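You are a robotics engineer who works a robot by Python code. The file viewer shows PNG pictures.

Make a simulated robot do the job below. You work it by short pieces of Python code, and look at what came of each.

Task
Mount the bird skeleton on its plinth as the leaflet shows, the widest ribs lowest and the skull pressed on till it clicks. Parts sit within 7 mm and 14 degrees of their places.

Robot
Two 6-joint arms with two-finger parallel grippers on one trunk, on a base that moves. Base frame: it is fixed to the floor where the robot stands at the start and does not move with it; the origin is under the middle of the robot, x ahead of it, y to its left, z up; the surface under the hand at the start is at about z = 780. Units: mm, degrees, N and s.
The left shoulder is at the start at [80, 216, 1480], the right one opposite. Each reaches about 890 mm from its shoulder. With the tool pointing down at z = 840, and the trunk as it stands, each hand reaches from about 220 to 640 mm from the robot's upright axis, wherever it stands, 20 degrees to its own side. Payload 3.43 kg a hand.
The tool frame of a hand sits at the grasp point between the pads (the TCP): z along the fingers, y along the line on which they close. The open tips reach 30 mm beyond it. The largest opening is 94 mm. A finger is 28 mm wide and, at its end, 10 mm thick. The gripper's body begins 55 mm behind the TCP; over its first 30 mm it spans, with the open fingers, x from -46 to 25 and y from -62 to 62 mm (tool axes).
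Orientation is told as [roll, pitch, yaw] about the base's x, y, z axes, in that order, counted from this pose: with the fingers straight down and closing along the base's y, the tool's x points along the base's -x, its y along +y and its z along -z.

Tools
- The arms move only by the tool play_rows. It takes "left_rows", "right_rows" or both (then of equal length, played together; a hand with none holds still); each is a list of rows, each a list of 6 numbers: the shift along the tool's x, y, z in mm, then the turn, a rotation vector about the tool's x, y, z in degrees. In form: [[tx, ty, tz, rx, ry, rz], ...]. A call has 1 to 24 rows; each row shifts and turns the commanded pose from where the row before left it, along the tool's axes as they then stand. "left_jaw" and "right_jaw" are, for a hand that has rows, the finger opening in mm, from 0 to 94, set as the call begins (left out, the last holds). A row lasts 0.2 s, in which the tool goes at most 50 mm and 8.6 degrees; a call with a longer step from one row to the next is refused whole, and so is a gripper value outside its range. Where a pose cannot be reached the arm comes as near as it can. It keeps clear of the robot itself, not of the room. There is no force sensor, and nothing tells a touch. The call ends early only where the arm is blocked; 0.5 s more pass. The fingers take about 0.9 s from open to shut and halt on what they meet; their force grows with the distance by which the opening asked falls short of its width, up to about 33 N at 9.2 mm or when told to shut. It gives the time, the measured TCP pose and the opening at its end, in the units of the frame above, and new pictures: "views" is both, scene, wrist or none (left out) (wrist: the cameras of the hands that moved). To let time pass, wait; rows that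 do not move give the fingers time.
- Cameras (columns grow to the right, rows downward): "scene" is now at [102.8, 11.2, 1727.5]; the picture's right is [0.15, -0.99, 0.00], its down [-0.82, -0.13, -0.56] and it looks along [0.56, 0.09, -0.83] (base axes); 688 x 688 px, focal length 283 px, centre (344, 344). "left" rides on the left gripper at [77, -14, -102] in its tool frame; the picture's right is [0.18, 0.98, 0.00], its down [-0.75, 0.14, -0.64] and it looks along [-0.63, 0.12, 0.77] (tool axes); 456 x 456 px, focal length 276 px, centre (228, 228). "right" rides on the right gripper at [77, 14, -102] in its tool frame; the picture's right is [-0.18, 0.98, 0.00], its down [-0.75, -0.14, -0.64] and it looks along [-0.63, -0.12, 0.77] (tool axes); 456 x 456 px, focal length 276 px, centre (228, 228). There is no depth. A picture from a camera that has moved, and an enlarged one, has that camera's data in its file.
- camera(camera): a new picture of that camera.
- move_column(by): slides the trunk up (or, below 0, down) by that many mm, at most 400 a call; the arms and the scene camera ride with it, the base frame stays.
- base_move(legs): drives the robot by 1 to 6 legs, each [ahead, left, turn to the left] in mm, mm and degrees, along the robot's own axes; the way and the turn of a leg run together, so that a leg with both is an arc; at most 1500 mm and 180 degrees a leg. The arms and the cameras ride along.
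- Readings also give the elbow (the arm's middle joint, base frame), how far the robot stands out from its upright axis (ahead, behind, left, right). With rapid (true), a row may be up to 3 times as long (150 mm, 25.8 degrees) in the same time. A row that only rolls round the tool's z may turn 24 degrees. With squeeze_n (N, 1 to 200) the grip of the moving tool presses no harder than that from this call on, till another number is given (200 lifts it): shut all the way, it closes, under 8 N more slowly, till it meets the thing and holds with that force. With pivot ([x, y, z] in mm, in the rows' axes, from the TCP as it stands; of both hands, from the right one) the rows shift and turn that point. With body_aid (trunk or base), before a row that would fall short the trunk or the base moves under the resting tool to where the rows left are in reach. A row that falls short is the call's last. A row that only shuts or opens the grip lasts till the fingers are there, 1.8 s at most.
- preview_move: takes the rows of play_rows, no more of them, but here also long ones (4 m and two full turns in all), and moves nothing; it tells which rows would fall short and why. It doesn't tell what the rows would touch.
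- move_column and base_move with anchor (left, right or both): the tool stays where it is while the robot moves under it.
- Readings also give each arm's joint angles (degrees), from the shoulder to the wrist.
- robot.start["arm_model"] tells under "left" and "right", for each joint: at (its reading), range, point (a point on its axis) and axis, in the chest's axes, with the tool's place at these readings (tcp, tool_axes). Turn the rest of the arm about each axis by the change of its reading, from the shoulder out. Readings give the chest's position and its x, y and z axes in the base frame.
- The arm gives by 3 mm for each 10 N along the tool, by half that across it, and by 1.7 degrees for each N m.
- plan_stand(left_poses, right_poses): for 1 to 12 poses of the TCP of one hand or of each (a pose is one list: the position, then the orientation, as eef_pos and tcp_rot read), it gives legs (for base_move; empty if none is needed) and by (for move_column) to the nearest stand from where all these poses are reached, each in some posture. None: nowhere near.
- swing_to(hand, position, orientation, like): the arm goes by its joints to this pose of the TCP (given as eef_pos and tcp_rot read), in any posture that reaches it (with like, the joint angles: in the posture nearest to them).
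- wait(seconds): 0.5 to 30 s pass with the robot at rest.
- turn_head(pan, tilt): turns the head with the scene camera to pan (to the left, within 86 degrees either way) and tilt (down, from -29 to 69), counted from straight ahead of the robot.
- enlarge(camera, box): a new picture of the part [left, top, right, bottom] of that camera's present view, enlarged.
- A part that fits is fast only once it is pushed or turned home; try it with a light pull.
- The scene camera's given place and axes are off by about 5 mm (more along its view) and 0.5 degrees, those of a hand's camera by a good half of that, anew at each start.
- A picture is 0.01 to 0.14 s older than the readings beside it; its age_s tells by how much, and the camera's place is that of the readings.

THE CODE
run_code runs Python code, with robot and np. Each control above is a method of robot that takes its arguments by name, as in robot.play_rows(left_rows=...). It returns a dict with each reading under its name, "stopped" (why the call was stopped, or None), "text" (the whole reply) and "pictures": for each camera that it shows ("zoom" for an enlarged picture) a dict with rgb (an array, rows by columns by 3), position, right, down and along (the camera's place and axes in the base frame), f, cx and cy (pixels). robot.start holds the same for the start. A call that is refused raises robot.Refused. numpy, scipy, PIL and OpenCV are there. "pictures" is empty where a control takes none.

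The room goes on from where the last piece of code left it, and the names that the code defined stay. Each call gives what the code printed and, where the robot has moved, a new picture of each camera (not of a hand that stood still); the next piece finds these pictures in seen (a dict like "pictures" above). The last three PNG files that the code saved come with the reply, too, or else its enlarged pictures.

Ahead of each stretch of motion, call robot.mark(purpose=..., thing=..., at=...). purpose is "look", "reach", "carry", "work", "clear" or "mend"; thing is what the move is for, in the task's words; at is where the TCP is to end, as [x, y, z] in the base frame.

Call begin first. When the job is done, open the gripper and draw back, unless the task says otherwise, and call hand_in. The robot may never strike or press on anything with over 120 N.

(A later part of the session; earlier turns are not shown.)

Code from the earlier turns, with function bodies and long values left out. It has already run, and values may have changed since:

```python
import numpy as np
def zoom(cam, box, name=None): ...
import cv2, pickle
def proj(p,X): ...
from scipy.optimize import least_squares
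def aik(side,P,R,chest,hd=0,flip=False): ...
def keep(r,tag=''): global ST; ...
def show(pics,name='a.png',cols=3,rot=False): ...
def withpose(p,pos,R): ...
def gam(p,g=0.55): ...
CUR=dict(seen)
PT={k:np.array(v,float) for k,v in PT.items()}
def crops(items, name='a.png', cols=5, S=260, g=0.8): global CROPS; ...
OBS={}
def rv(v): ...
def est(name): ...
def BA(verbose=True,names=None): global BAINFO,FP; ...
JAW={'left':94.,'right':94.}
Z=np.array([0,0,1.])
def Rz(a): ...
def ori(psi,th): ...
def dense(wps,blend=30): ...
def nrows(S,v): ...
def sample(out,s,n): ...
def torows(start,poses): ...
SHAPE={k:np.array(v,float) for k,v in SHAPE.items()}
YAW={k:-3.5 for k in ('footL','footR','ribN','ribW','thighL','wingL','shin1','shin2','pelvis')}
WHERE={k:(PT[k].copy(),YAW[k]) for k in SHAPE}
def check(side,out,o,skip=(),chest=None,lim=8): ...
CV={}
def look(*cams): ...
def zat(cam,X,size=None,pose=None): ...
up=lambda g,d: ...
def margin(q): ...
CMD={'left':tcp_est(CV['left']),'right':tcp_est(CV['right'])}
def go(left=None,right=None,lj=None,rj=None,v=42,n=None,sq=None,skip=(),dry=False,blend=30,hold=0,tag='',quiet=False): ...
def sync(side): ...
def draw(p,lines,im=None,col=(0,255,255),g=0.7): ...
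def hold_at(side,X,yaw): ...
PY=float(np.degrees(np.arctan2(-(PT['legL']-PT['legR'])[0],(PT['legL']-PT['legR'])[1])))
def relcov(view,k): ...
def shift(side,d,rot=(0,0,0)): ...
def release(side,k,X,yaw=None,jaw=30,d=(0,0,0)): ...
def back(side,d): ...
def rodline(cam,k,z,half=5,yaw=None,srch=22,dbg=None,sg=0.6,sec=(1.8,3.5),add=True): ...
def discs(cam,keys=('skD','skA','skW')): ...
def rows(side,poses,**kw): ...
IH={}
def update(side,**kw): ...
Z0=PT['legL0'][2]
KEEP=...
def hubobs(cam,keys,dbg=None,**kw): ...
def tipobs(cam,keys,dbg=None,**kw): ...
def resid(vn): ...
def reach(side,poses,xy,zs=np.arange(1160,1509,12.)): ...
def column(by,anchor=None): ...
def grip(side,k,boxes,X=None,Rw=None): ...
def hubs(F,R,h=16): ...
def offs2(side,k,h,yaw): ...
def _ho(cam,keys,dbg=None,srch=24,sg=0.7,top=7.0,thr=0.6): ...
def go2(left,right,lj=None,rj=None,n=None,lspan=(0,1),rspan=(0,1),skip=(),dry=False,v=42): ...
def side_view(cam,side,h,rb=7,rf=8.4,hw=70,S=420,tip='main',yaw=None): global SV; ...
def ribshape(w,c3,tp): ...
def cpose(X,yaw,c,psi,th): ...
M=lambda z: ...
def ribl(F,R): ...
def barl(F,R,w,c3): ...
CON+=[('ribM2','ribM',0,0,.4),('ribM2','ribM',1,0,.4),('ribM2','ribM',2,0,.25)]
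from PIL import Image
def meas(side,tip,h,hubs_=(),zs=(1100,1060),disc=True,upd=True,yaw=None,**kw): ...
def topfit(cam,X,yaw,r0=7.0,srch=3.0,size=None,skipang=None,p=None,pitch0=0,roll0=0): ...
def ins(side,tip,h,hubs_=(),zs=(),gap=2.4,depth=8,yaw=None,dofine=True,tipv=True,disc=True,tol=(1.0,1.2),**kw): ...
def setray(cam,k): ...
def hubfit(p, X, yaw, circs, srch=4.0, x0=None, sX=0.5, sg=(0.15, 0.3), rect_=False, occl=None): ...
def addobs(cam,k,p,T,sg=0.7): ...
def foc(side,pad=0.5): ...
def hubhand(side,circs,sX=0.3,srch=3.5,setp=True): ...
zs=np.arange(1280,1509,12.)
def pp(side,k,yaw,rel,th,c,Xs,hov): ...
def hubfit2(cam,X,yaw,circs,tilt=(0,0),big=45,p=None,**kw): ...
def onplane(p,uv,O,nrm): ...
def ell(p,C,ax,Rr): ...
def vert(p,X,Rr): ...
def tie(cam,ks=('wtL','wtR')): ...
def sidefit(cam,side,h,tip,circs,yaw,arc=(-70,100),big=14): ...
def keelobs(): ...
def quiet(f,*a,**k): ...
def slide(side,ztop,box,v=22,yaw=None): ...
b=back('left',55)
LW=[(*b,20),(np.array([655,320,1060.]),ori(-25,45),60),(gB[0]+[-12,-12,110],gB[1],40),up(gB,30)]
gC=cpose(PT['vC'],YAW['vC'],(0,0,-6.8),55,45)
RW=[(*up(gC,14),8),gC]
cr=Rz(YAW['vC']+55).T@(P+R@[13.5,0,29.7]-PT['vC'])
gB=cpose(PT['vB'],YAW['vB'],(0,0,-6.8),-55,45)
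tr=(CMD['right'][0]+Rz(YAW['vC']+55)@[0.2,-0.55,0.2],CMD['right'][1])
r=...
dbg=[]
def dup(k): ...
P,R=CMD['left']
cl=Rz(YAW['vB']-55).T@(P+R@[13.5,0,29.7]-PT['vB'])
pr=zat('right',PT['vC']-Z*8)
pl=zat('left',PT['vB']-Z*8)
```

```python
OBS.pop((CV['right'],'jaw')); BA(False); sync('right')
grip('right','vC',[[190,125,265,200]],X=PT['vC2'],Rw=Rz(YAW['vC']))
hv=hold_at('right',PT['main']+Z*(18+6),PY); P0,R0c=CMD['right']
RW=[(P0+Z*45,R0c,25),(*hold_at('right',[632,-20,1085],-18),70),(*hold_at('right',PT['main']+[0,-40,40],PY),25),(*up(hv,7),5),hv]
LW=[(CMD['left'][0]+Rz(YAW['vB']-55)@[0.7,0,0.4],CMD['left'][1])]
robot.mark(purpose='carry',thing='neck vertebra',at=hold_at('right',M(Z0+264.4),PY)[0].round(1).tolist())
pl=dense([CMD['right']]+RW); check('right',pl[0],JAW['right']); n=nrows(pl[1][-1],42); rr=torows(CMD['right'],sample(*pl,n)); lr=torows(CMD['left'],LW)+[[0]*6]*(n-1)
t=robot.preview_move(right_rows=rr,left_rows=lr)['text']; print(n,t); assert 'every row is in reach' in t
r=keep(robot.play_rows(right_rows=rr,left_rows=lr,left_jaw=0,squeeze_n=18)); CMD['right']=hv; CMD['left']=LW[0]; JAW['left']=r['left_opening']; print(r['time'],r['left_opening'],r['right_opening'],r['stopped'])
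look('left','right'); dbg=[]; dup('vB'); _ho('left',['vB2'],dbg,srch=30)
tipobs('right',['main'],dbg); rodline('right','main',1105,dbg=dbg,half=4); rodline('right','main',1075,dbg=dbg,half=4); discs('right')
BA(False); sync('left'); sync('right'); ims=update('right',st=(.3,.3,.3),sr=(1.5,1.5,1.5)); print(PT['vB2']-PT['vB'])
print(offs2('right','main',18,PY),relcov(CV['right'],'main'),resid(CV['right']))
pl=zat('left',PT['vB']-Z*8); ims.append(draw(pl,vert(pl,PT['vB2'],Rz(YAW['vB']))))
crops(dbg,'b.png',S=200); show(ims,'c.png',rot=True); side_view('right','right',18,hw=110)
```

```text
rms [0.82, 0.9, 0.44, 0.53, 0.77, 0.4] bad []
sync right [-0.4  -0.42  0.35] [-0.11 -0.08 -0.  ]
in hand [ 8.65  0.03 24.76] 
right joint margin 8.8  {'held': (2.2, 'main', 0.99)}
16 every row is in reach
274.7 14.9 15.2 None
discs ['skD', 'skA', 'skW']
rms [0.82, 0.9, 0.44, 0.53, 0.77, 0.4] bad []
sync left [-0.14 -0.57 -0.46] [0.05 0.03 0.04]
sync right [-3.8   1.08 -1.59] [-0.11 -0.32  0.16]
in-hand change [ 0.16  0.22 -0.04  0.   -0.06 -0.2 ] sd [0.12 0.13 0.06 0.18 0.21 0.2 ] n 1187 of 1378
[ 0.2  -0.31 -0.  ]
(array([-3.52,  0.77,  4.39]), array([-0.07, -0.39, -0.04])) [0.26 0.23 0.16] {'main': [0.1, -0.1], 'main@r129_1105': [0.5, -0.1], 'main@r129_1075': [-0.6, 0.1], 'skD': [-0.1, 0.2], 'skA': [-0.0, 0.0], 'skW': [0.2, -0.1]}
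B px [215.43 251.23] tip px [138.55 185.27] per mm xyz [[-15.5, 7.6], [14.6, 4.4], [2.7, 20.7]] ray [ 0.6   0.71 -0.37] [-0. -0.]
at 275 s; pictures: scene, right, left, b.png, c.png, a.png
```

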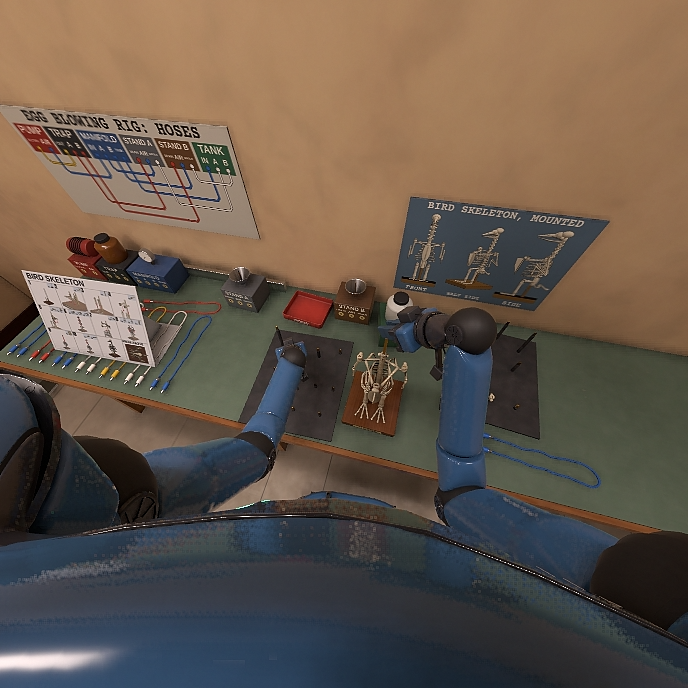

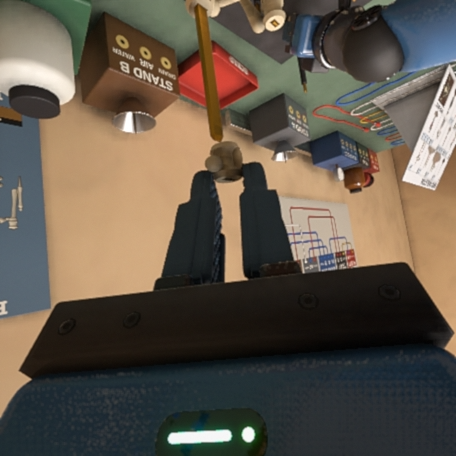

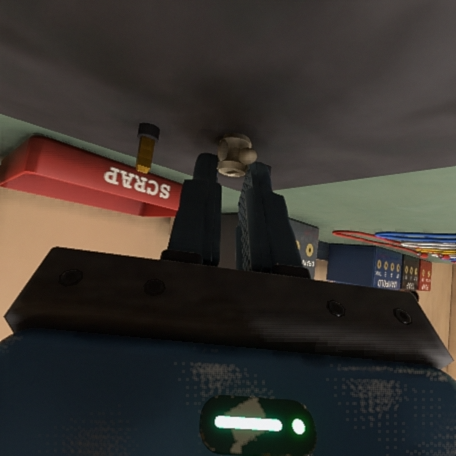

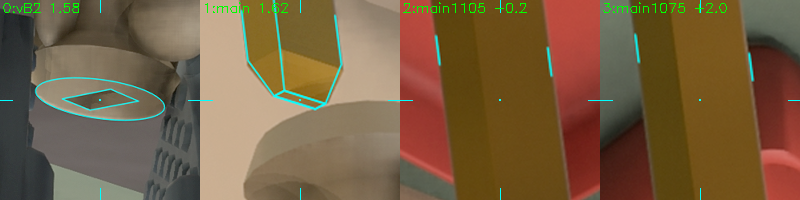

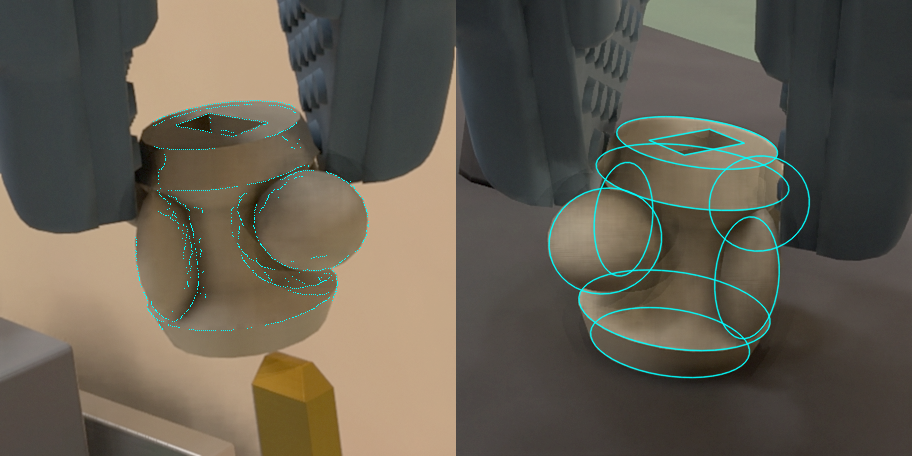

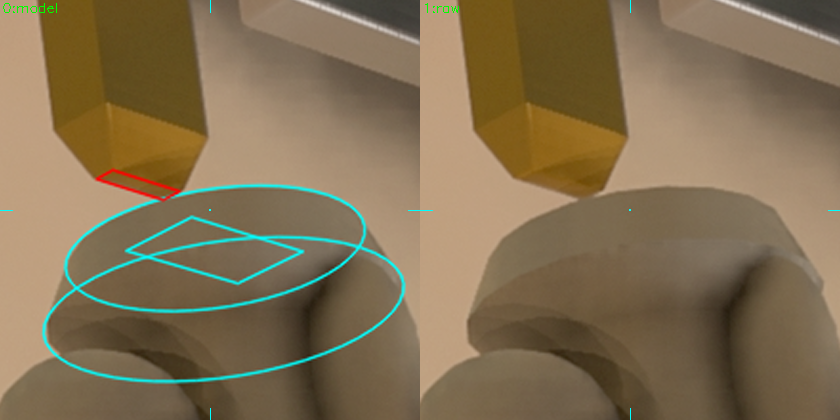

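```python
grip('left','vB',[[200,120,275,195]],X=PT['vB2'],Rw=Rz(YAW['vB']))
ins('right','main',18,zs=(1105,1075),gap=3.6,depth=7,st=(.3,.3,.3),sr=(1.5,1.5,1.5),tipv=False,tol=(1.2,1.3))
```

```text
in hand [ 7.9   0.   24.82] 
right t 275.4 read-cmd [ 1.   -1.21 -1.18] [-0.1   0.19 -0.2 ] open 15.2  
discs ['skD', 'skA', 'skW']
rms [0.82, 0.9, 0.44, 0.54, 0.76, 0.4] bad []
sync right [ 1.78 -0.81 -0.87] [-0.12  0.17 -0.14]
before entry [ 1.77 -0.7   2.69] [-0.14  0.15 -0.14]
B px [218.93 274.55] tip px [266.22 170.23] per mm xyz [[-24.2, 12.3], [23.0, 6.9], [4.5, 32.3]] ray [ 0.6   0.7  -0.38] [0. 0.]
at 275 s; pictures: scene, right, a.png, b.png
```

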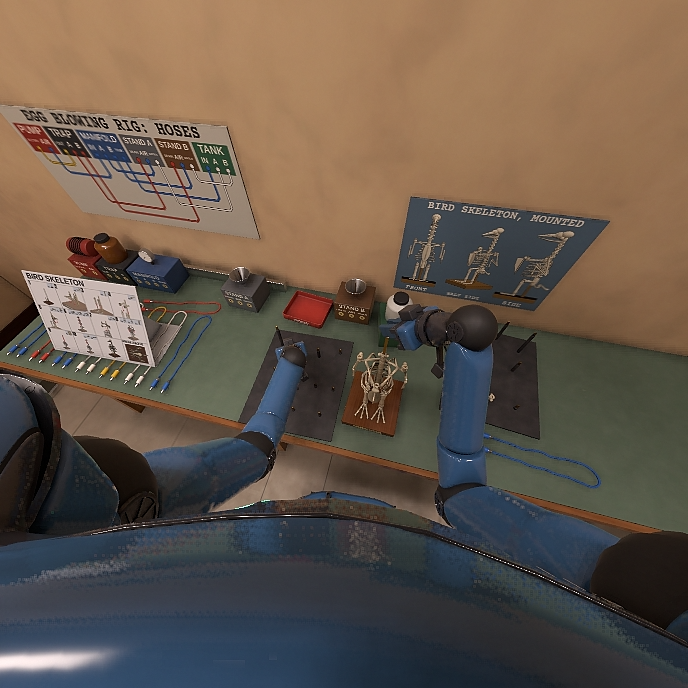

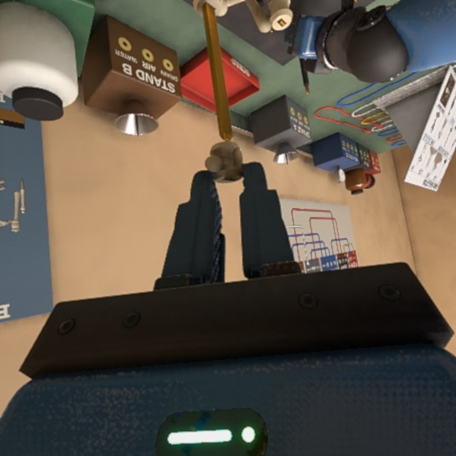

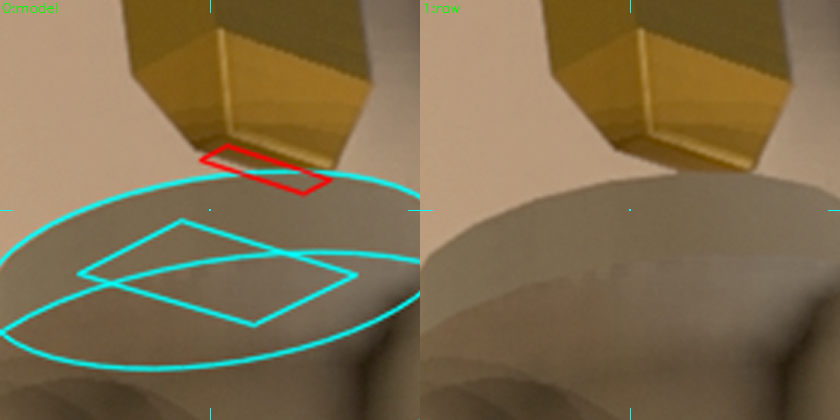

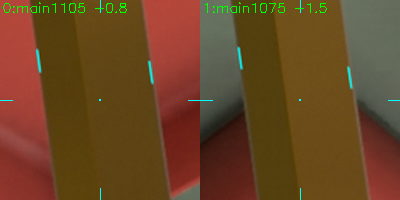

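```python
rows('right',[shift('right',[-1.55,0.6,-0.4])])
ins('right','main',18,zs=(1105,1075),dofine=False,depth=7,st=(.3,.3,.3),sr=(1.5,1.5,1.5),tipv=False,tol=(1.2,1.3))
```

```text
right t 276.0 read-cmd [0.59 0.01 1.6 ] [-0.1   0.03  0.17] open 15.2  
discs ['skD', 'skA', 'skW']
rms [0.82, 0.9, 0.44, 0.56, 0.76, 0.39] bad []
sync right [0.3  0.5  1.17] [-0.12  0.03  0.1 ]
before entry [0.42 0.35 3.43] [-0.26  0.17 -0.04]
B px [218.84 274.51] tip px [205.64 156.  ] per mm xyz [[-24.3, 12.3], [23.0, 7.0], [4.4, 32.3]] ray [ 0.6   0.7  -0.38] [ 0. -0.]
right t 277.3 read-cmd [-0.16  0.61  0.95] [ 0.02 -0.    0.07] open 15.2  
discs ['skD', 'skA', 'skW']
rms [0.82, 0.9, 0.44, 0.55, 0.77, 0.39] bad []
sync right [0.21 0.51 1.49] [ 0.05 -0.05 -0.06]
in-hand change [ 0.16  0.22 -0.03 -0.08 -0.01 -0.22] sd [0.12 0.13 0.06 0.19 0.21 0.2 ] n 1207 of 1378
after entry (array([ 0.18,  0.55, -5.48]), array([-0.29,  0.18, -0.13]))
at 277 s; pictures: scene, right, a.png, c.png, b.png
```

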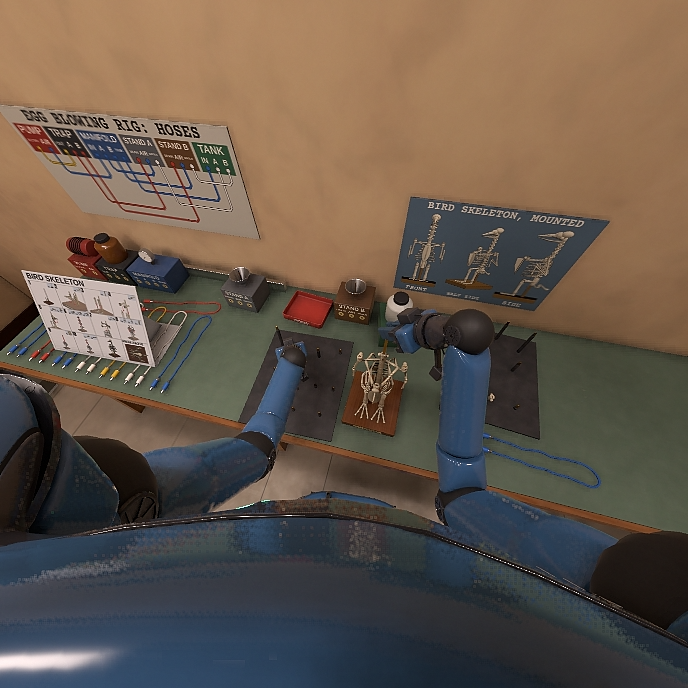

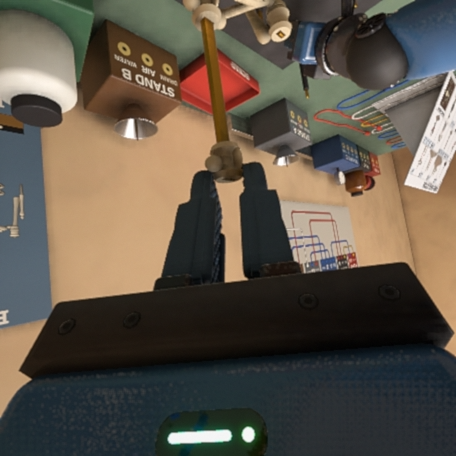

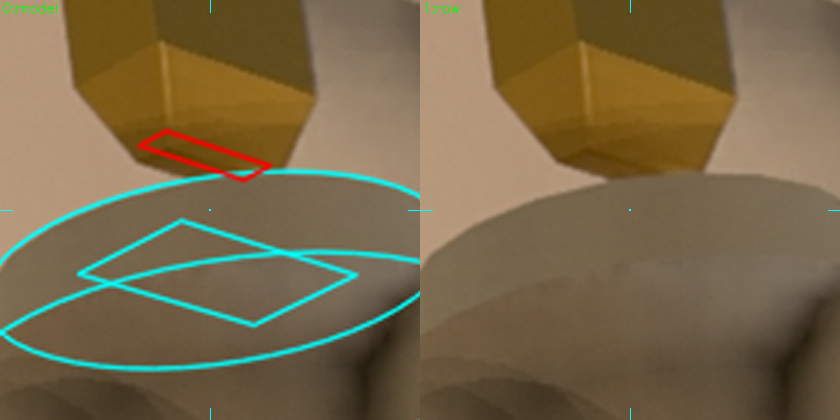

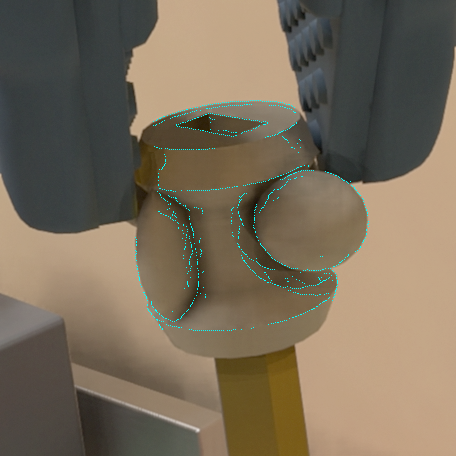

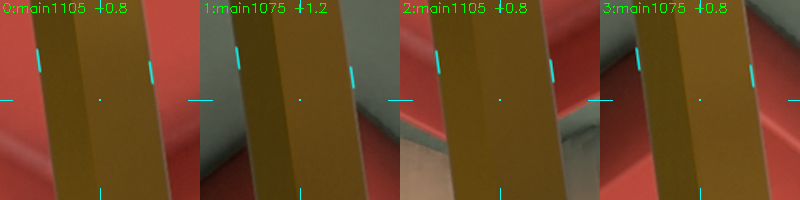

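```python
slide('right',264.4,[175,105,275,205])
def kpic(k): return withpose(KEEP[k][1],*est(KEEP[k][0]))
SK=dict(O=np.array([693,-195.,800]),yaw=-10.4)
def cropz(p,X,mm,S=456):
    u=proj(p,X); hw=p['f']*mm/((X-p['position'])@p['along']); k=S/(2*hw); Mx=np.array([[1/k,0,u[0]-hw+0.5/k-0.5],[0,1/k,u[1]-hw+0.5/k-0.5]])
    q=dict(p); q['rgb']=cv2.warpAffine(np.ascontiguousarray(p['rgb']),Mx,(S,S),flags=cv2.INTER_CUBIC|cv2.WARP_INVERSE_MAP); q['f']=p['f']*k; q['cx']=(p['cx']-(u[0]-hw))*k; q['cy']=(p['cy']-(u[1]-hw))*k; return q
def flip(p):
    q=dict(p); q['rgb']=np.ascontiguousarray(p['rgb'][::-1,::-1]); q['right']=-np.array(p['right']); q['down']=-np.array(p['down']); q['cx']=p['rgb'].shape[1]-p['cx']; q['cy']=p['rgb'].shape[0]-p['cy']; return q
C0=np.array([680,-193,817.])
SP=[cropz(kpic('sk_s1'),C0,48),cropz(kpic('sk_s2'),C0,48),flip(kpic('sk_r1b')),flip(kpic('sk_r2b')),flip(cropz(kpic('sk_l1'),C0,48))]
show([gam(p,.75) for p in SP],'b.png'); print(np.round(SHAPE['skull']).tolist())
```

```text
right joint margin 14.8  {'tipB': (7.9, 'vA', 0.94), 'held': (-6.7, 'vA', 0.94)}
right t 278.8 read-cmd [ 0.61 -0.47  1.09] [-0.02 -0.18 -0.14] open 15.1 chest z 1445.0
in-hand change [ 0.18  0.25 -0.04  0.14  0.32 -0.3 ] sd [0.14 0.15 0.07 0.19 0.21 0.2 ] n 1029 of 1378
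rms [0.82, 0.89, 0.44, 0.54, 0.77, 0.39] bad []
sync right [ 0.35 -0.29  1.6 ] [-0.01 -0.19 -0.09]
top above Z0 265.30612518704413 [ 0.47 -0.28] [ 0.24  0.11 -0.16]
[[-2.0, 0.0, -16.0, 17.0], [-28.0, 0.0, -20.0, 12.0], [0.0, 0.0, -36.0, 7.0], [-40.0, 0.0, -25.0, 5.0], [-45.0, 0.0, -26.0, 5.0], [-50.0, 0.0, -27.0, 5.0], [-56.0, 0.0, -28.0, 5.0], [-61.0, 0.0, -29.0, 5.0], [-66.0, 0.0, -30.0, 5.0], [-71.0, 0.0, -30.0, 5.0], [-76.0, 0.0, -31.0, 5.0], [-81.0, 0.0, -32.0, 5.0], [-87.0, 0.0, -33.0, 5.0], [-92.0, 0.0, -34.0, 5.0], [-97.0, 0.0, -35.0, 5.0]]
at 279 s; pictures: scene, right, a.png, b.png
```

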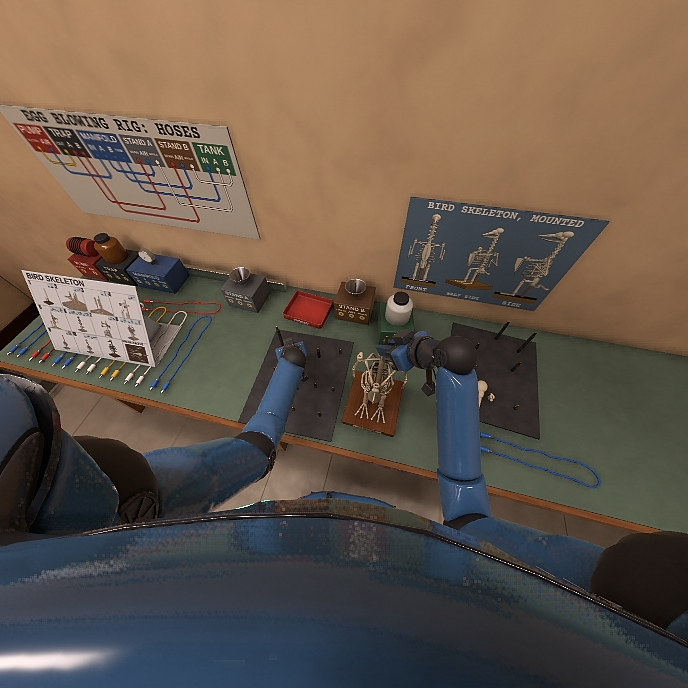

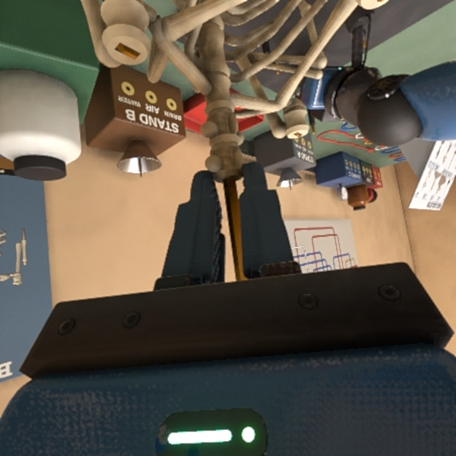

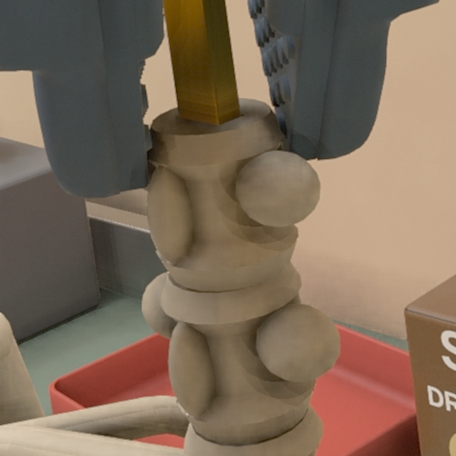

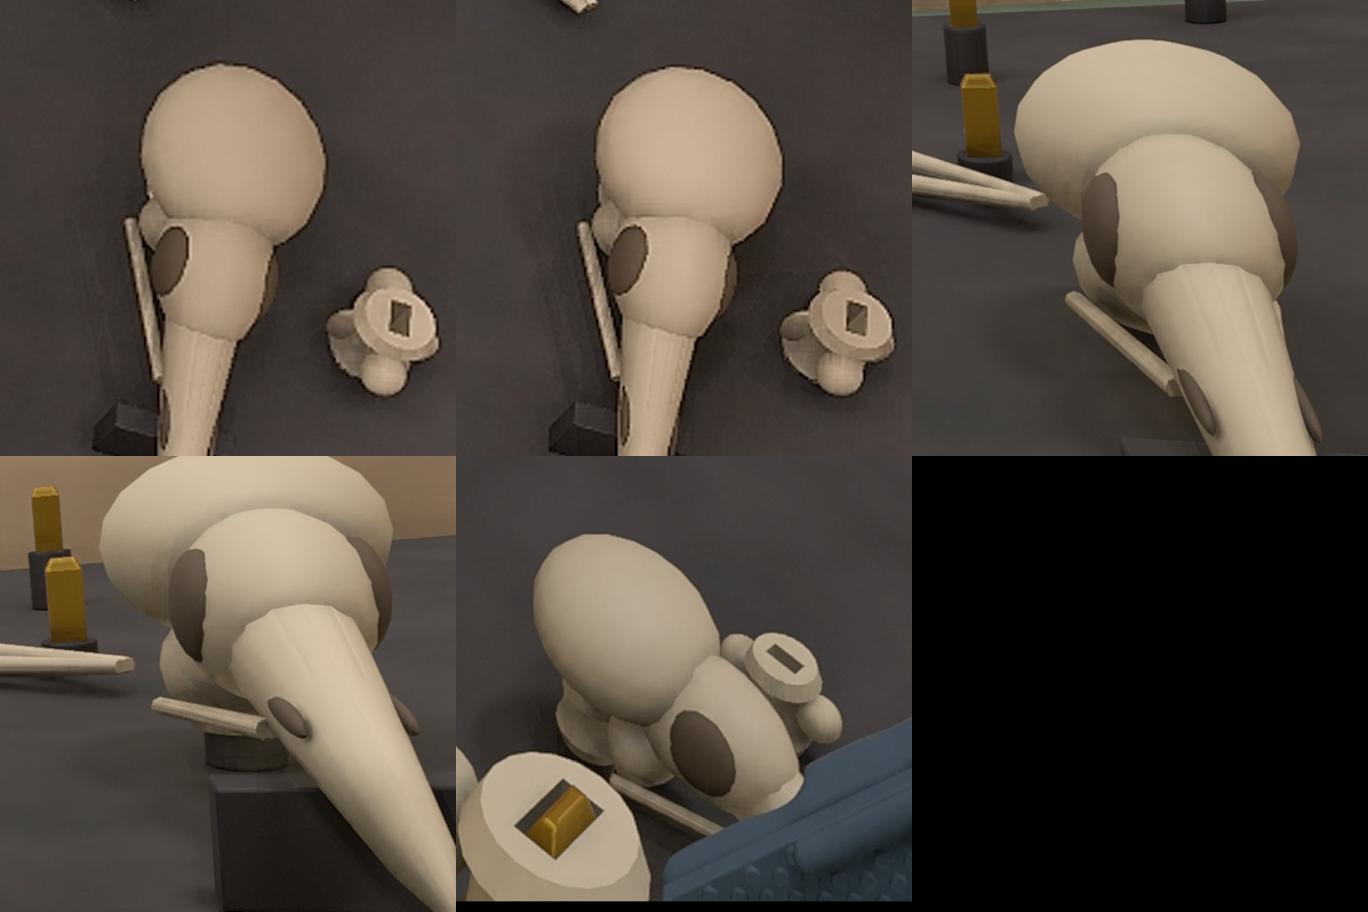

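```python
release('right','vC',M(Z0+264.5),jaw=28)
off=[(0,0),(456,0),(912,0),(0,456),(456,456)]
def rays(p,uv):
    uv=np.array(uv,float); d=np.array(p['along'])+np.outer((uv[:,0]-p['cx'])/p['f'],p['right'])+np.outer((uv[:,1]-p['cy'])/p['f'],p['down']); return d/np.linalg.norm(d,axis=1)[:,None]
def ellres(p,uv,C,ax,Rr):
    Ai=np.diag(1/np.array(ax))@Rr.T; o=Ai@(p['position']-C); d=rays(p,uv)@Ai.T; d/=np.linalg.norm(d,axis=1)[:,None]; return (np.linalg.norm(o-(d@o)[:,None]*d,axis=1)-1)*np.mean(ax)
def ellfit(pts,C,ax,yaw):
    f=lambda x:np.concatenate([ellres(SP[i],np.array(q)-off[i],x[:3],x[3:6],Rz(yaw)@rv([0,x[6],0])) for i,q in pts.items()]+[[x[6]/20]])
    s=least_squares(f,np.r_[C,ax,0],loss='soft_l1',f_scale=.3); print(s.x.round(2),'rms',np.sqrt(np.mean(s.fun**2)).round(2)); return s.x
cr={0:[(225,63),(280,80),(316,120),(325,165),(315,207),(290,238),(175,80),(148,115),(141,152),(150,190)],1:[(680,66),(735,82),(770,120),(783,163),(773,205),(748,236),(630,85),(603,120),(596,155),(606,193)],2:[(1140,40),(1200,50),(1260,82),(1298,142),(1290,180),(1070,57),(1030,90),(1015,130),(1035,180),(1075,215)],3:[(175,457),(125,487),(100,535),(112,585),(160,620),(380,500),(393,535)],4:[(595,534),(640,545),(690,585),(718,640),(555,553),(535,595),(545,650),(585,700),(630,722)]}
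xc=ellfit(cr,[693,-195,822],[20,18,14],-10.4)
fa={0:[(274,250),(272,290),(255,322),(160,240),(157,270),(163,305)],2:[(1175,134),(1125,150),(1225,148),(1262,185),(1280,260),(1105,260),(1135,305)],3:[(280,509),(230,522),(335,528),(372,585),(376,630),(210,665)],4:[(735,662),(775,705),(798,760),(665,755),(700,795),(735,815)]}
xf=ellfit(fa,[668,-190,818],[16,12,12],-10.4)
def tri(obs):
    A=np.zeros((3,3)); b=np.zeros(3)
    for p,uv in obs:
        d=rays(p,[uv])[0]; Mx=np.eye(3)-np.outer(d,d); A+=Mx; b+=Mx@p['position']
    X=np.linalg.solve(A,b); return X,[np.round(proj(p,X)-uv,1).tolist() for p,uv in obs]
FP_=[flip(kpic('sk_r1')),flip(kpic('sk_r2'))]
print('beak tip',tri([(FP_[0],(885-456,438)),(FP_[1],(1349-912,335))]))
ims=[draw(p,[ell(p,xc[:3],xc[3:6],Rz(-10.4)@rv([0,xc[6],0])),ell(p,xf[:3],xf[3:6],Rz(-10.4)@rv([0,xf[6],0]))]) for p in SP]+[gam(cropz(kpic('sk_s1'),[650,-187,810],75),.8)]
show(ims,'b.png')
```

```text
released 279.5 27.7
[ 694.37 -193.86  821.64   20.58   17.85   13.59   -4.99] rms 0.45
[ 671.32 -190.17  815.01   17.99   10.26   12.94   -2.69] rms 0.5
beak tip (array([ 600.68, -177.01,  800.28]), [[1.0, 0.3], [-1.0, -0.2]])
at 280 s; pictures: scene, right, b.png
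```

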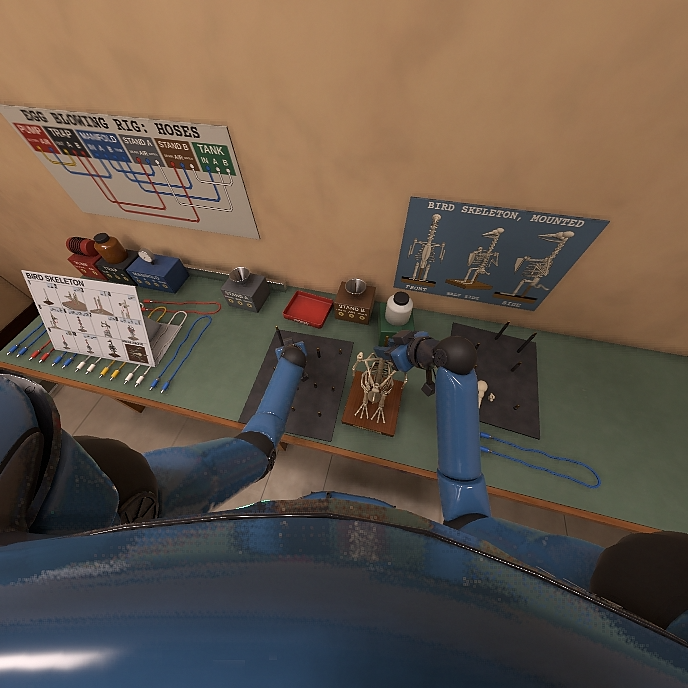

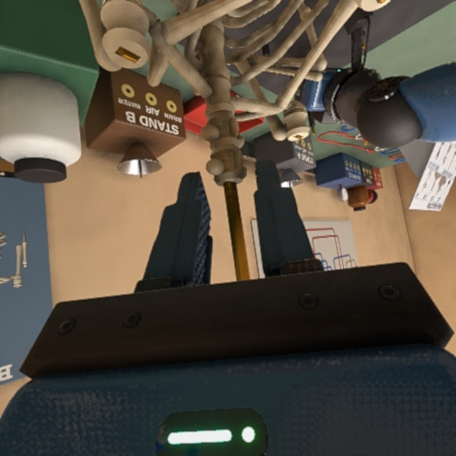

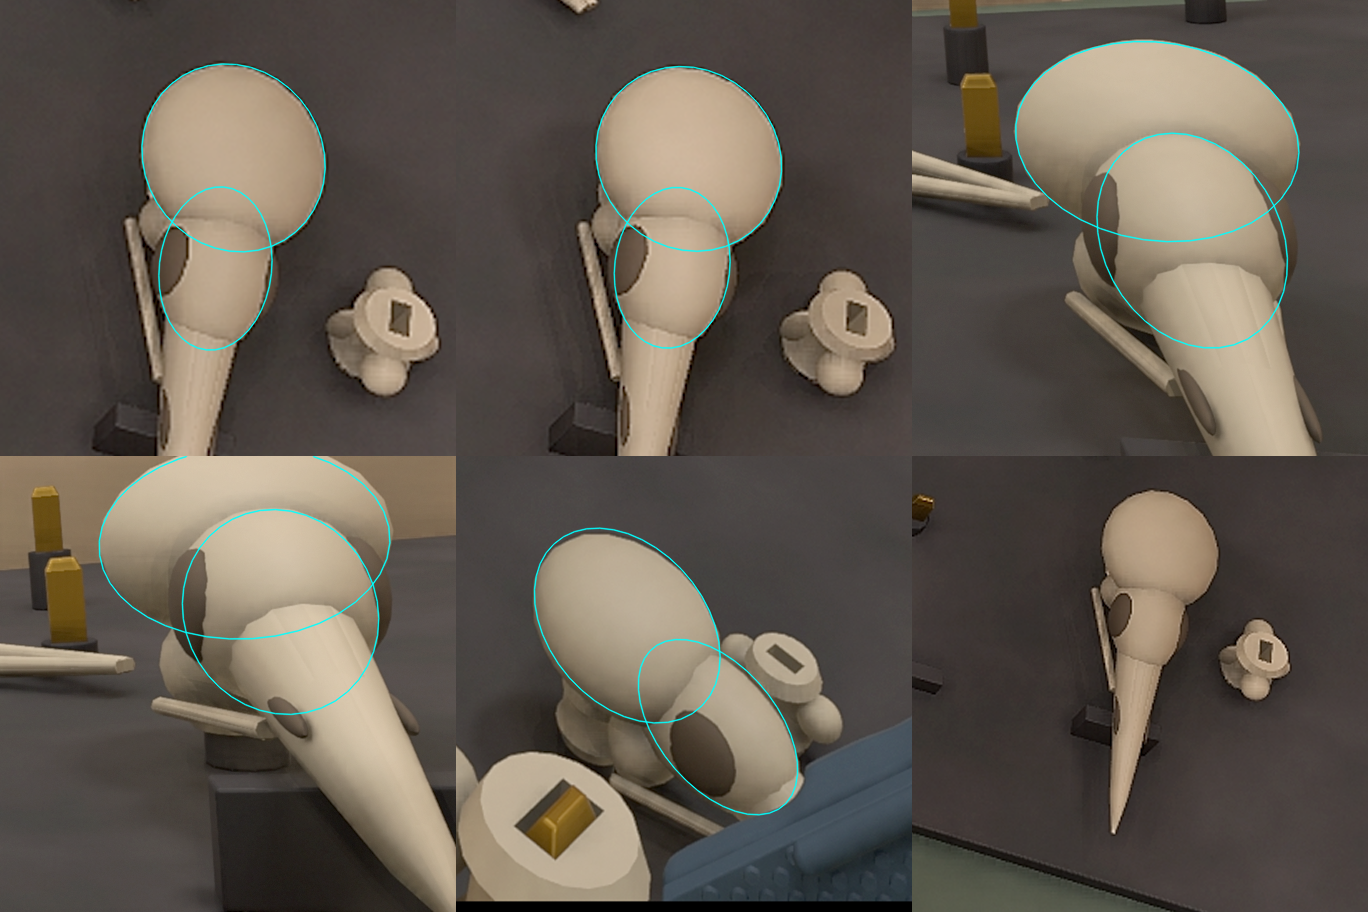

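```python
YAW['skull']=-10.3; PT['skull']=np.array([694.4,-193.9,835.2]); WHERE['skull']=(PT['skull'].copy(),-10.3)
SH=[[x,y,-13.6,13.5] for x,y in ((-7,0),(7,0),(0,4.4),(0,-4.4),(4.5,3),(4.5,-3),(-4.5,3),(-4.5,-3))]+[[-23.5+dx,0,-20.2,12.5] for dx in (-5,0,5)]+[[0,0,-30,8.4],[0,0,-35,8.4]]
for t in np.linspace(0,1,14): SH.append([-40-55*t,0,-23-12*t,8-7*t])
for s in (1,-1):
    for t in np.linspace(0,1,7): SH.append([-12-33*t,s*(14-6*t),-33,1.5])
SHAPE['skull']=np.array(SH,float)
xy=ST['chest position'][:2]
for th,c in [(45,(-3.5,0,-14.5)),(50,(-3.5,0,-14.5)),(40,(-3,0,-14))]:
    g=cpose(PT['vD'],YAW['vD'],c,0,th); print(th,[(z,round(margin(aik('right',*g,[xy[0],xy[1],z])),1)) for z in (1300,1320,1340,1360,1380)],reach('right',[cpose(M(Z0+300.5),PY,c,0,th),cpose(PT['main']+Z*32,PY,c,0,th)],xy,zs))
gD=cpose(PT['vD'],YAW['vD'],(-3.5,0,-14.5),0,45)
b=back('right',55); RW=[(*b,20),(np.array([625,-60,1075.]),ori(58,45),60),up(gD,150)]
hv=hold_at('left',PT['main']+Z*(18+6),PY); P0,R0c=CMD['left']
LW=[(P0+Z*45,R0c,25),(*hold_at('left',[690,360,1040],45),70),(*hold_at('left',PT['main']+[0,45,41],PY+3),25),(*up(hv,7),5),hv]
go2(LW,RW,rj=42,rspan=(0,0.75),dry=True)
Image.fromarray(np.zeros((8,8,3),np.uint8)).save('a.png')
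```

```text
45 [(1300, np.float64(9.4)), (1320, np.float64(13.1)), (1340, np.float64(10.0)), (1360, np.float64(0.9)), (1380, -99)] 1400-1508(13)
50 [(1300, np.float64(10.2)), (1320, np.float64(8.5)), (1340, -99), (1360, -99), (1380, -99)] 1364-1508(11)
40 [(1300, np.float64(9.0)), (1320, np.float64(12.4)), (1340, np.float64(15.8)), (1360, np.float64(11.2)), (1380, np.float64(3.7))] 1436-1508(15)
left joint margin 9.1  {'held': (2.2, 'main', 0.99)}
right joint margin 4.9 (array([  35.,   21.,    0.,   82.,   47., -110.,  -92.]), 0.77) {}
rows 20 arm gap 204 at 0 every row is in reach
at 280 s; pictures: scene, a.png
```

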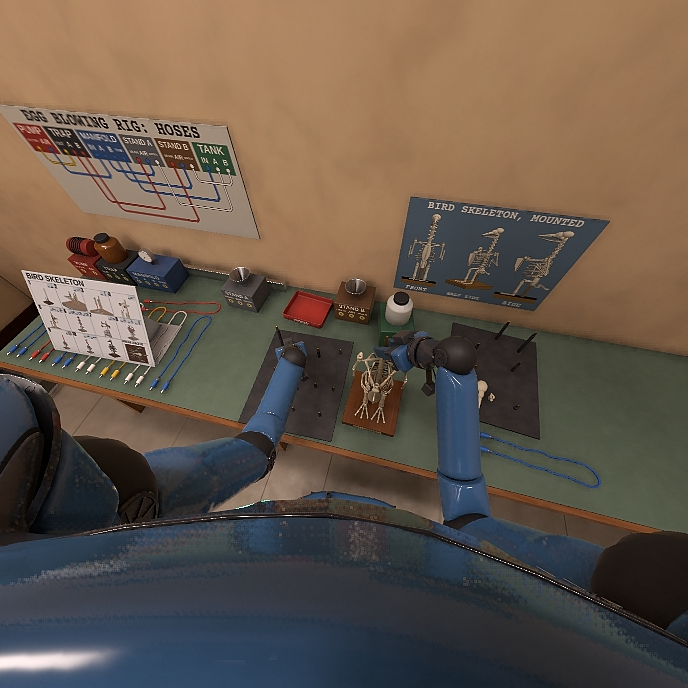

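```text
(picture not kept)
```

```python
gD=cpose(PT['vD'],YAW['vD'],(-3.5,0,-14.5),0,43)
RW=[(*b,20),(np.array([635,-70,1060.]),ori(52,44),60),up(gD,137)]
robot.mark(purpose='carry',thing='neck vertebra',at=hold_at('left',M(Z0+282.5),PY)[0].round(1).tolist())
go2(LW,RW,rj=42,rspan=(0,0.8))
look('left','right','scene'); dbg=[]
tipobs('left',['main'],dbg); rodline('left','main',1105,dbg=dbg,half=4); rodline('left','main',1082,dbg=dbg,half=4); discs('left'); hubobs('left',['vD'],dbg)
hubobs('scene',['jaw'],dbg); rodline('scene','main',1090,dbg=dbg)
BA(False); sync('left'); ims=update('left',st=(.3,.3,.3),sr=(1.5,1.5,1.5))
print(offs2('left','main',18,PY),relcov(CV['left'],'main'),resid(CV['left']))
crops(dbg,'b.png',S=200); show(ims+[gam(CUR['right'],.7)],'c.png',rot=True); side_view('left','left',18,hw=110)
```

```text
left joint margin 9.1  {'held': (2.2, 'main', 0.99)}
right joint margin 7.7  {}
rows 19 arm gap 204 at 0 every row is in reach
left t 283.8 read-cmd [-0.36 -0.71  1.26] [-0.06  0.08  0.13] open 14.9
right t 283.8 read-cmd [-0.06  0.63 -3.61] [0.13 0.12 0.14] open 41.9
discs []
rms [0.81, 0.89, 0.44, 0.54, 0.77, 0.39] bad []
sync left [-0.01 -0.53  0.59] [-0.03  0.02  0.11]
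in-hand change [ 0.06 -0.04 -0.02 -0.23  0.18 -0.14] sd [0.12 0.13 0.06 0.18 0.21 0.23] n 1233 of 1771
(array([ 0.07, -0.65,  6.55]), array([-0.26,  0.19, -0.04])) [0.2  0.29 0.18] {'main': [-0.2, -0.1], 'main@l134_1105': [-0.4, -0.1], 'main@l134_1082': [0.6, 0.1], 'vD': [-0.1, 0.1]}
B px [204.32 251.66] tip px [231.64 111.41] per mm xyz [[15.4, 8.2], [15.2, -4.8], [-2.8, 20.9]] ray [ 0.6  -0.69 -0.4 ] [ 0. -0.]
at 284 s; pictures: scene, right, left, b.png, c.png, a.png
```

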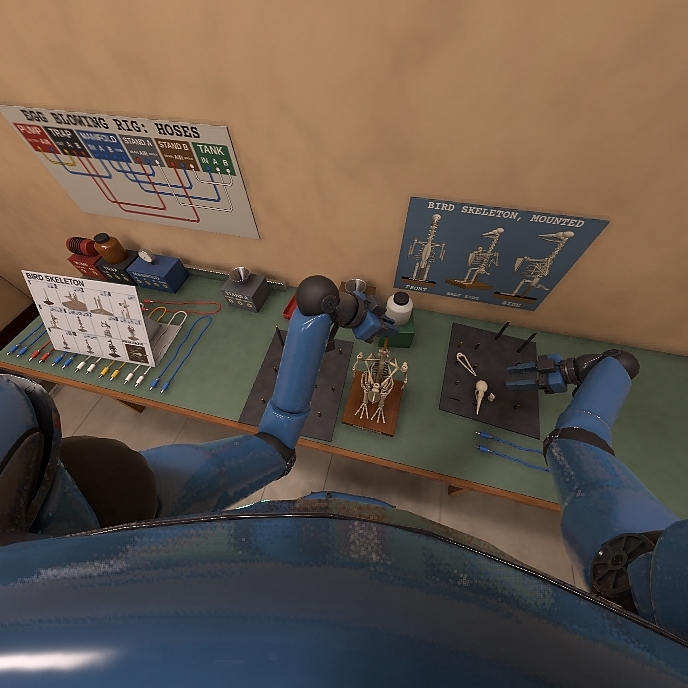

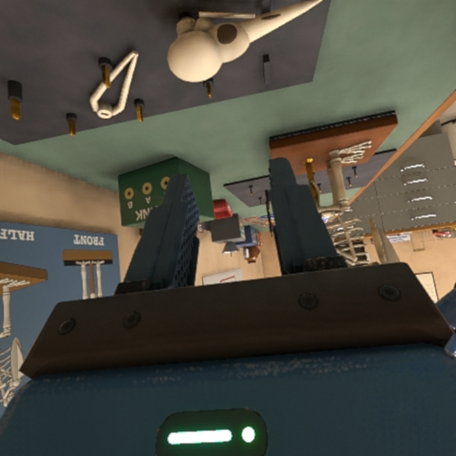

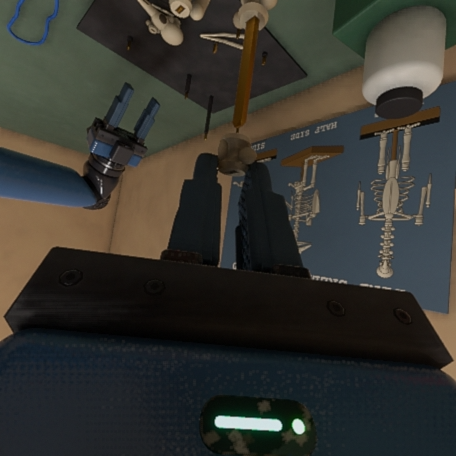

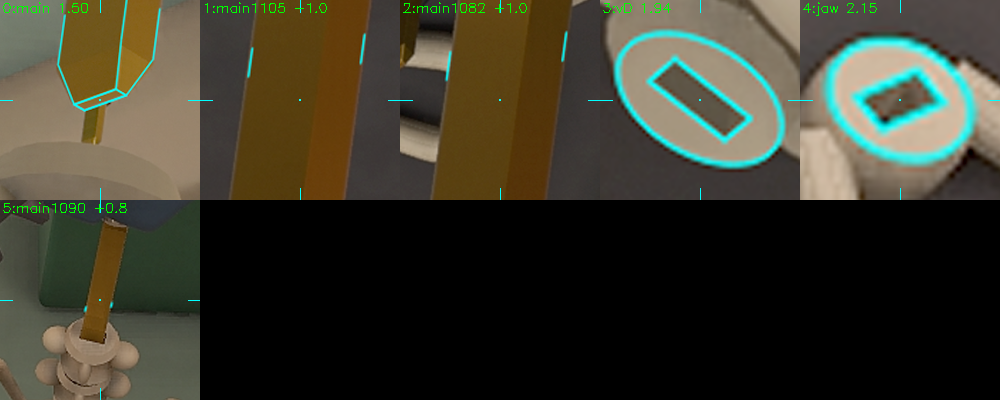

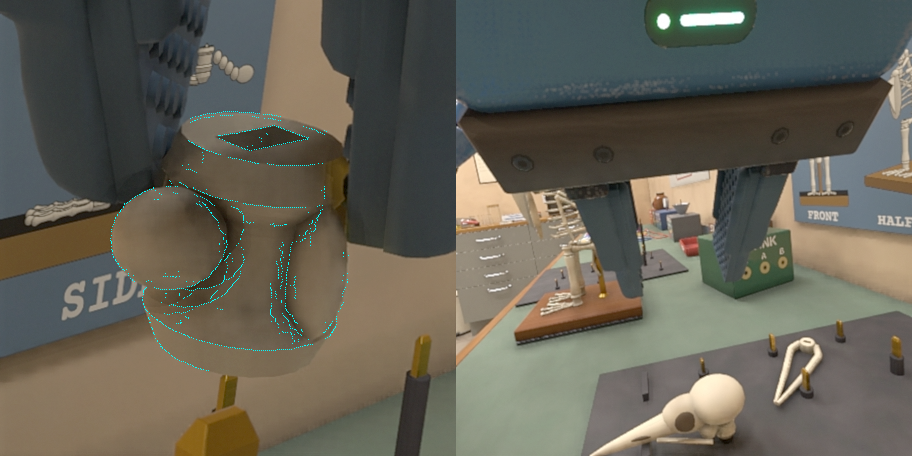

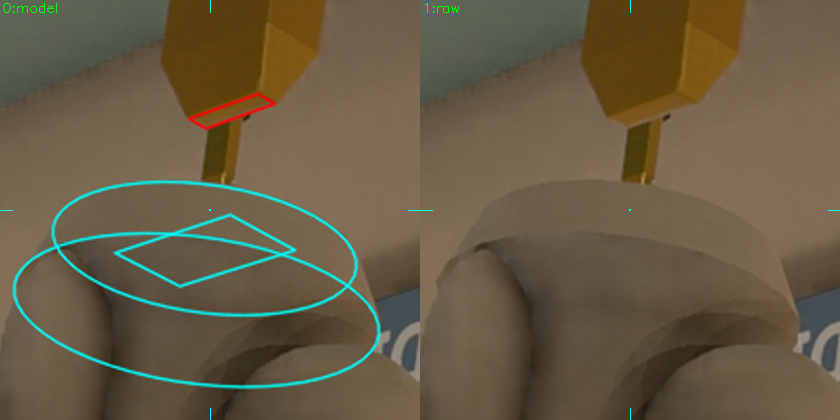

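```python
hubobs('right',['jaw']); BA(False); sync('right')
KEEP['sk_r3']=(CV['right'],zoom('right',[155,0,265,110])); KEEP['sk_r3w']=(CV['right'],zoom('right',[160,0,330,170])); KEEP['jaw_r3']=(CV['right'],zoom('right',[65,40,155,130]))
rows('left',[shift('left',[0,0.6,-z]) for z in (3,5.7,8.2,11,14)])
look('left'); rodline('left','main',1105,half=4); hubobs('left',['vD']); BA(False); sync('left'); ims=update('left',st=(.3,.3,.3),sr=(1.5,1.5,1.5)); e,tl=offs2('left','main',18,PY); print(e,tl)
show(ims+[gam(KEEP[k][1],.7) for k in ('sk_r3','jaw_r3')],'b.png',rot=True)
if e[2]<-5.5 and np.abs(IH['left']['x'][:3]).max()<0.6: slide('left',282.5,[190,95,290,195])
```

```text
rms [0.81, 0.89, 0.44, 0.55, 0.77, 0.39] bad []
sync right [-0.23  1.01 -3.63] [0.16 0.19 0.2 ]
left t 285.1 read-cmd [-0.83 -0.37  1.26] [-0.04  0.07  0.02] open 14.9  
rms [0.81, 0.89, 0.44, 0.56, 0.77, 0.39] bad []
sync left [ 0.47 -0.3   1.15] [-0.06 -0.01 -0.02]
in-hand change [ 0.05 -0.04 -0.03 -0.34  0.16 -0.25] sd [0.13 0.13 0.06 0.18 0.21 0.23] n 1237 of 1771
[ 0.6  -0.36 -6.29] [-0.43  0.16 -0.16]
left joint margin 14.6  {'tipA': (7.5, 'vC', 0.92), 'tipB': (7.4, 'vC', 0.92), 'held': (-6.7, 'vC', 0.92)}
left t 286.4 read-cmd [ 0.14 -0.49  0.73] [ 0.06 -0.12  0.05] open 14.9 chest z 1444.6
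in-hand change [ 0.11 -0.12 -0.08 -0.17  0.25  0.08] sd [0.15 0.16 0.08 0.17 0.21 0.22] n 1149 of 1771
rms [0.81, 0.89, 0.44, 0.56, 0.77, 0.39] bad []
sync left [-0.1  -0.65  0.81] [ 0.04 -0.15  0.09]
top above Z0 282.56888991628546 [ 0.02 -0.71] [ 0.21 -0.07  0.42]
at 286 s; pictures: scene, left, b.png, a.png
```

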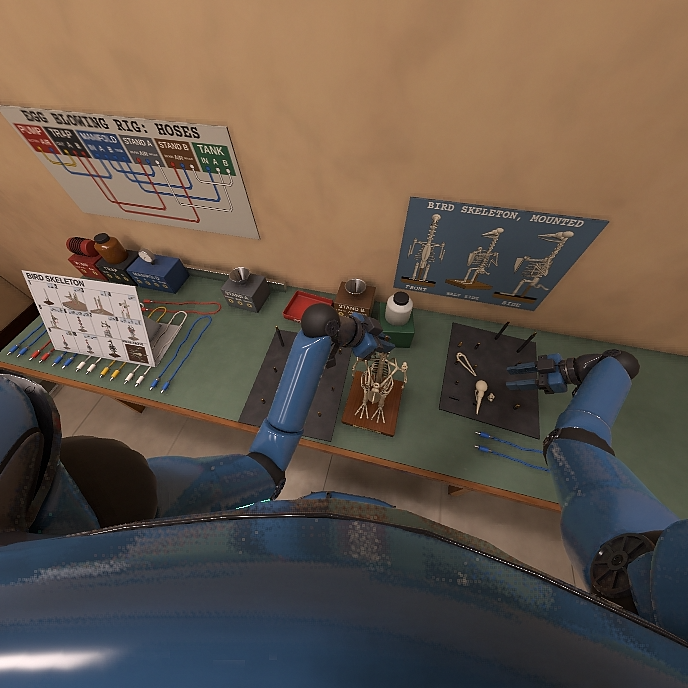

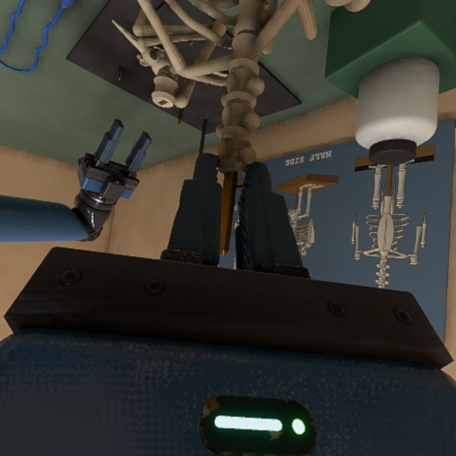

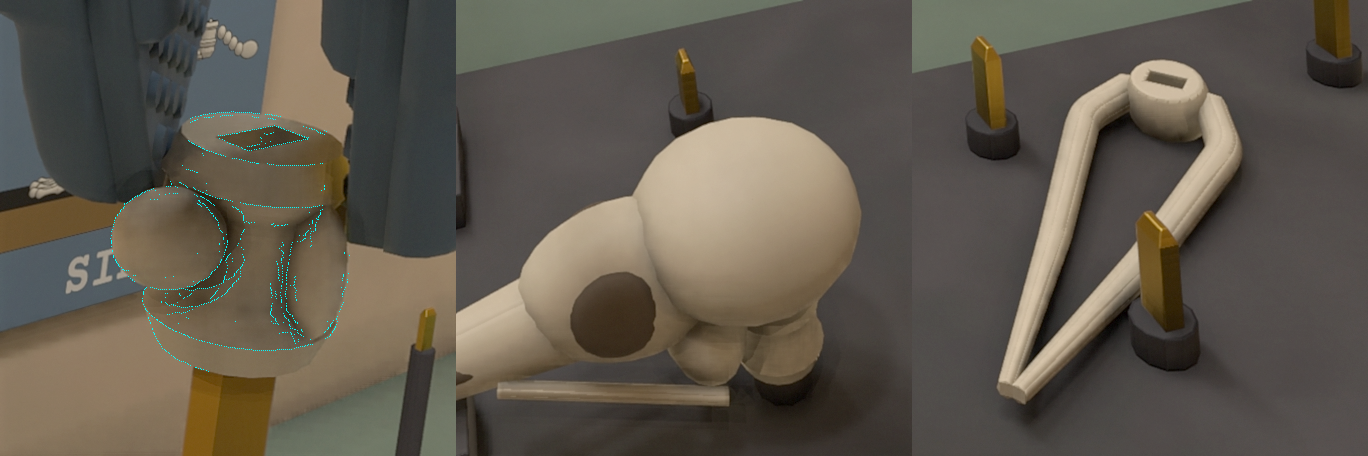

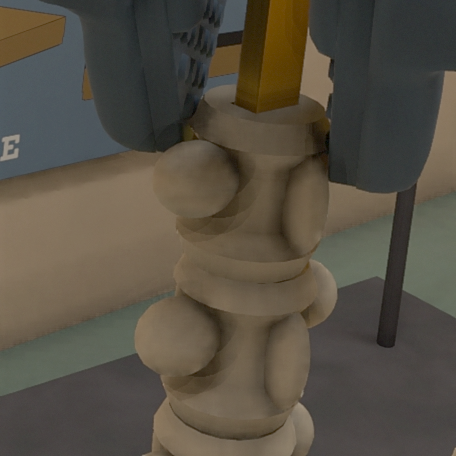

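```python
release('left','vB',M(Z0+282.5),jaw=28)
b=back('left',55); RL=cpose([668,305,1100],0,(0,0,0),-62,45)
robot.mark(purpose='clear',thing='neck vertebra',at=RL[0].round(1).tolist())
go(left=[(*b,22),RL])
for s in ('left','right'): check(s,[up(CMD[s],-50),up(CMD[s],-100)],JAW[s],chest=np.array(ST['chest position'])-[0,0,100])
robot.mark(purpose='reach',thing='neck vertebra',at=gD[0].round(1).tolist())
column(-100)
look('right','scene'); dbg=[]; _ho('right',['vD'],dbg,srch=50); hubobs('right',['jaw'],dbg); BA(False); sync('right')
pr=zat('right',PT['vD']-Z*8)
KEEP['sk_r4']=(CV['right'],zoom('right',[140,80,260,200])); KEEP['jaw_r4']=(CV['right'],zoom('right',[50,120,140,210]))
show([draw(pr,vert(pr,PT['vD'],Rz(YAW['vD']))),gam(KEEP['sk_r4'][1],.7),gam(KEEP['jaw_r4'][1],.7)],'a.png',rot=True); crops(dbg,'b.png',S=200)
```

```text
released 287.3 27.7
left joint margin 10.2  {'tipA': (5.0, 'vB', 0.0), 'tipB': (5.5, 'vB', 0.0), 'fingB': (7.5, 'main', 0.0)}
left t 288.9 read-cmd [-0.32  1.99 -2.45] [-0.1   0.19 -0.01] open 27.7 chest z 1444.5
left joint margin 4.0 (array([   7.,   18.,    0.,  120.,   45., -111.,  -42.]), 0.0) {}
right joint margin 2.9 (array([  39.,   34.,    0.,   61.,   41., -112., -107.]), 0.0) {}
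left read-cmd [-0.82  1.69 -0.55] [ 0.02  0.17 -0.04]
right read-cmd [ 0.87 -0.18 -0.18] [-0.02  0.   -0.1 ]
t 290.6 chest [126.9, 181.1, 1345.9] 
rms [0.81, 0.89, 0.44, 0.56, 0.77, 0.39] bad []
sync right [0.54 0.06 0.37] [ 0.06 -0.02 -0.05]
at 291 s; pictures: scene, right, left, a.png, b.png
```

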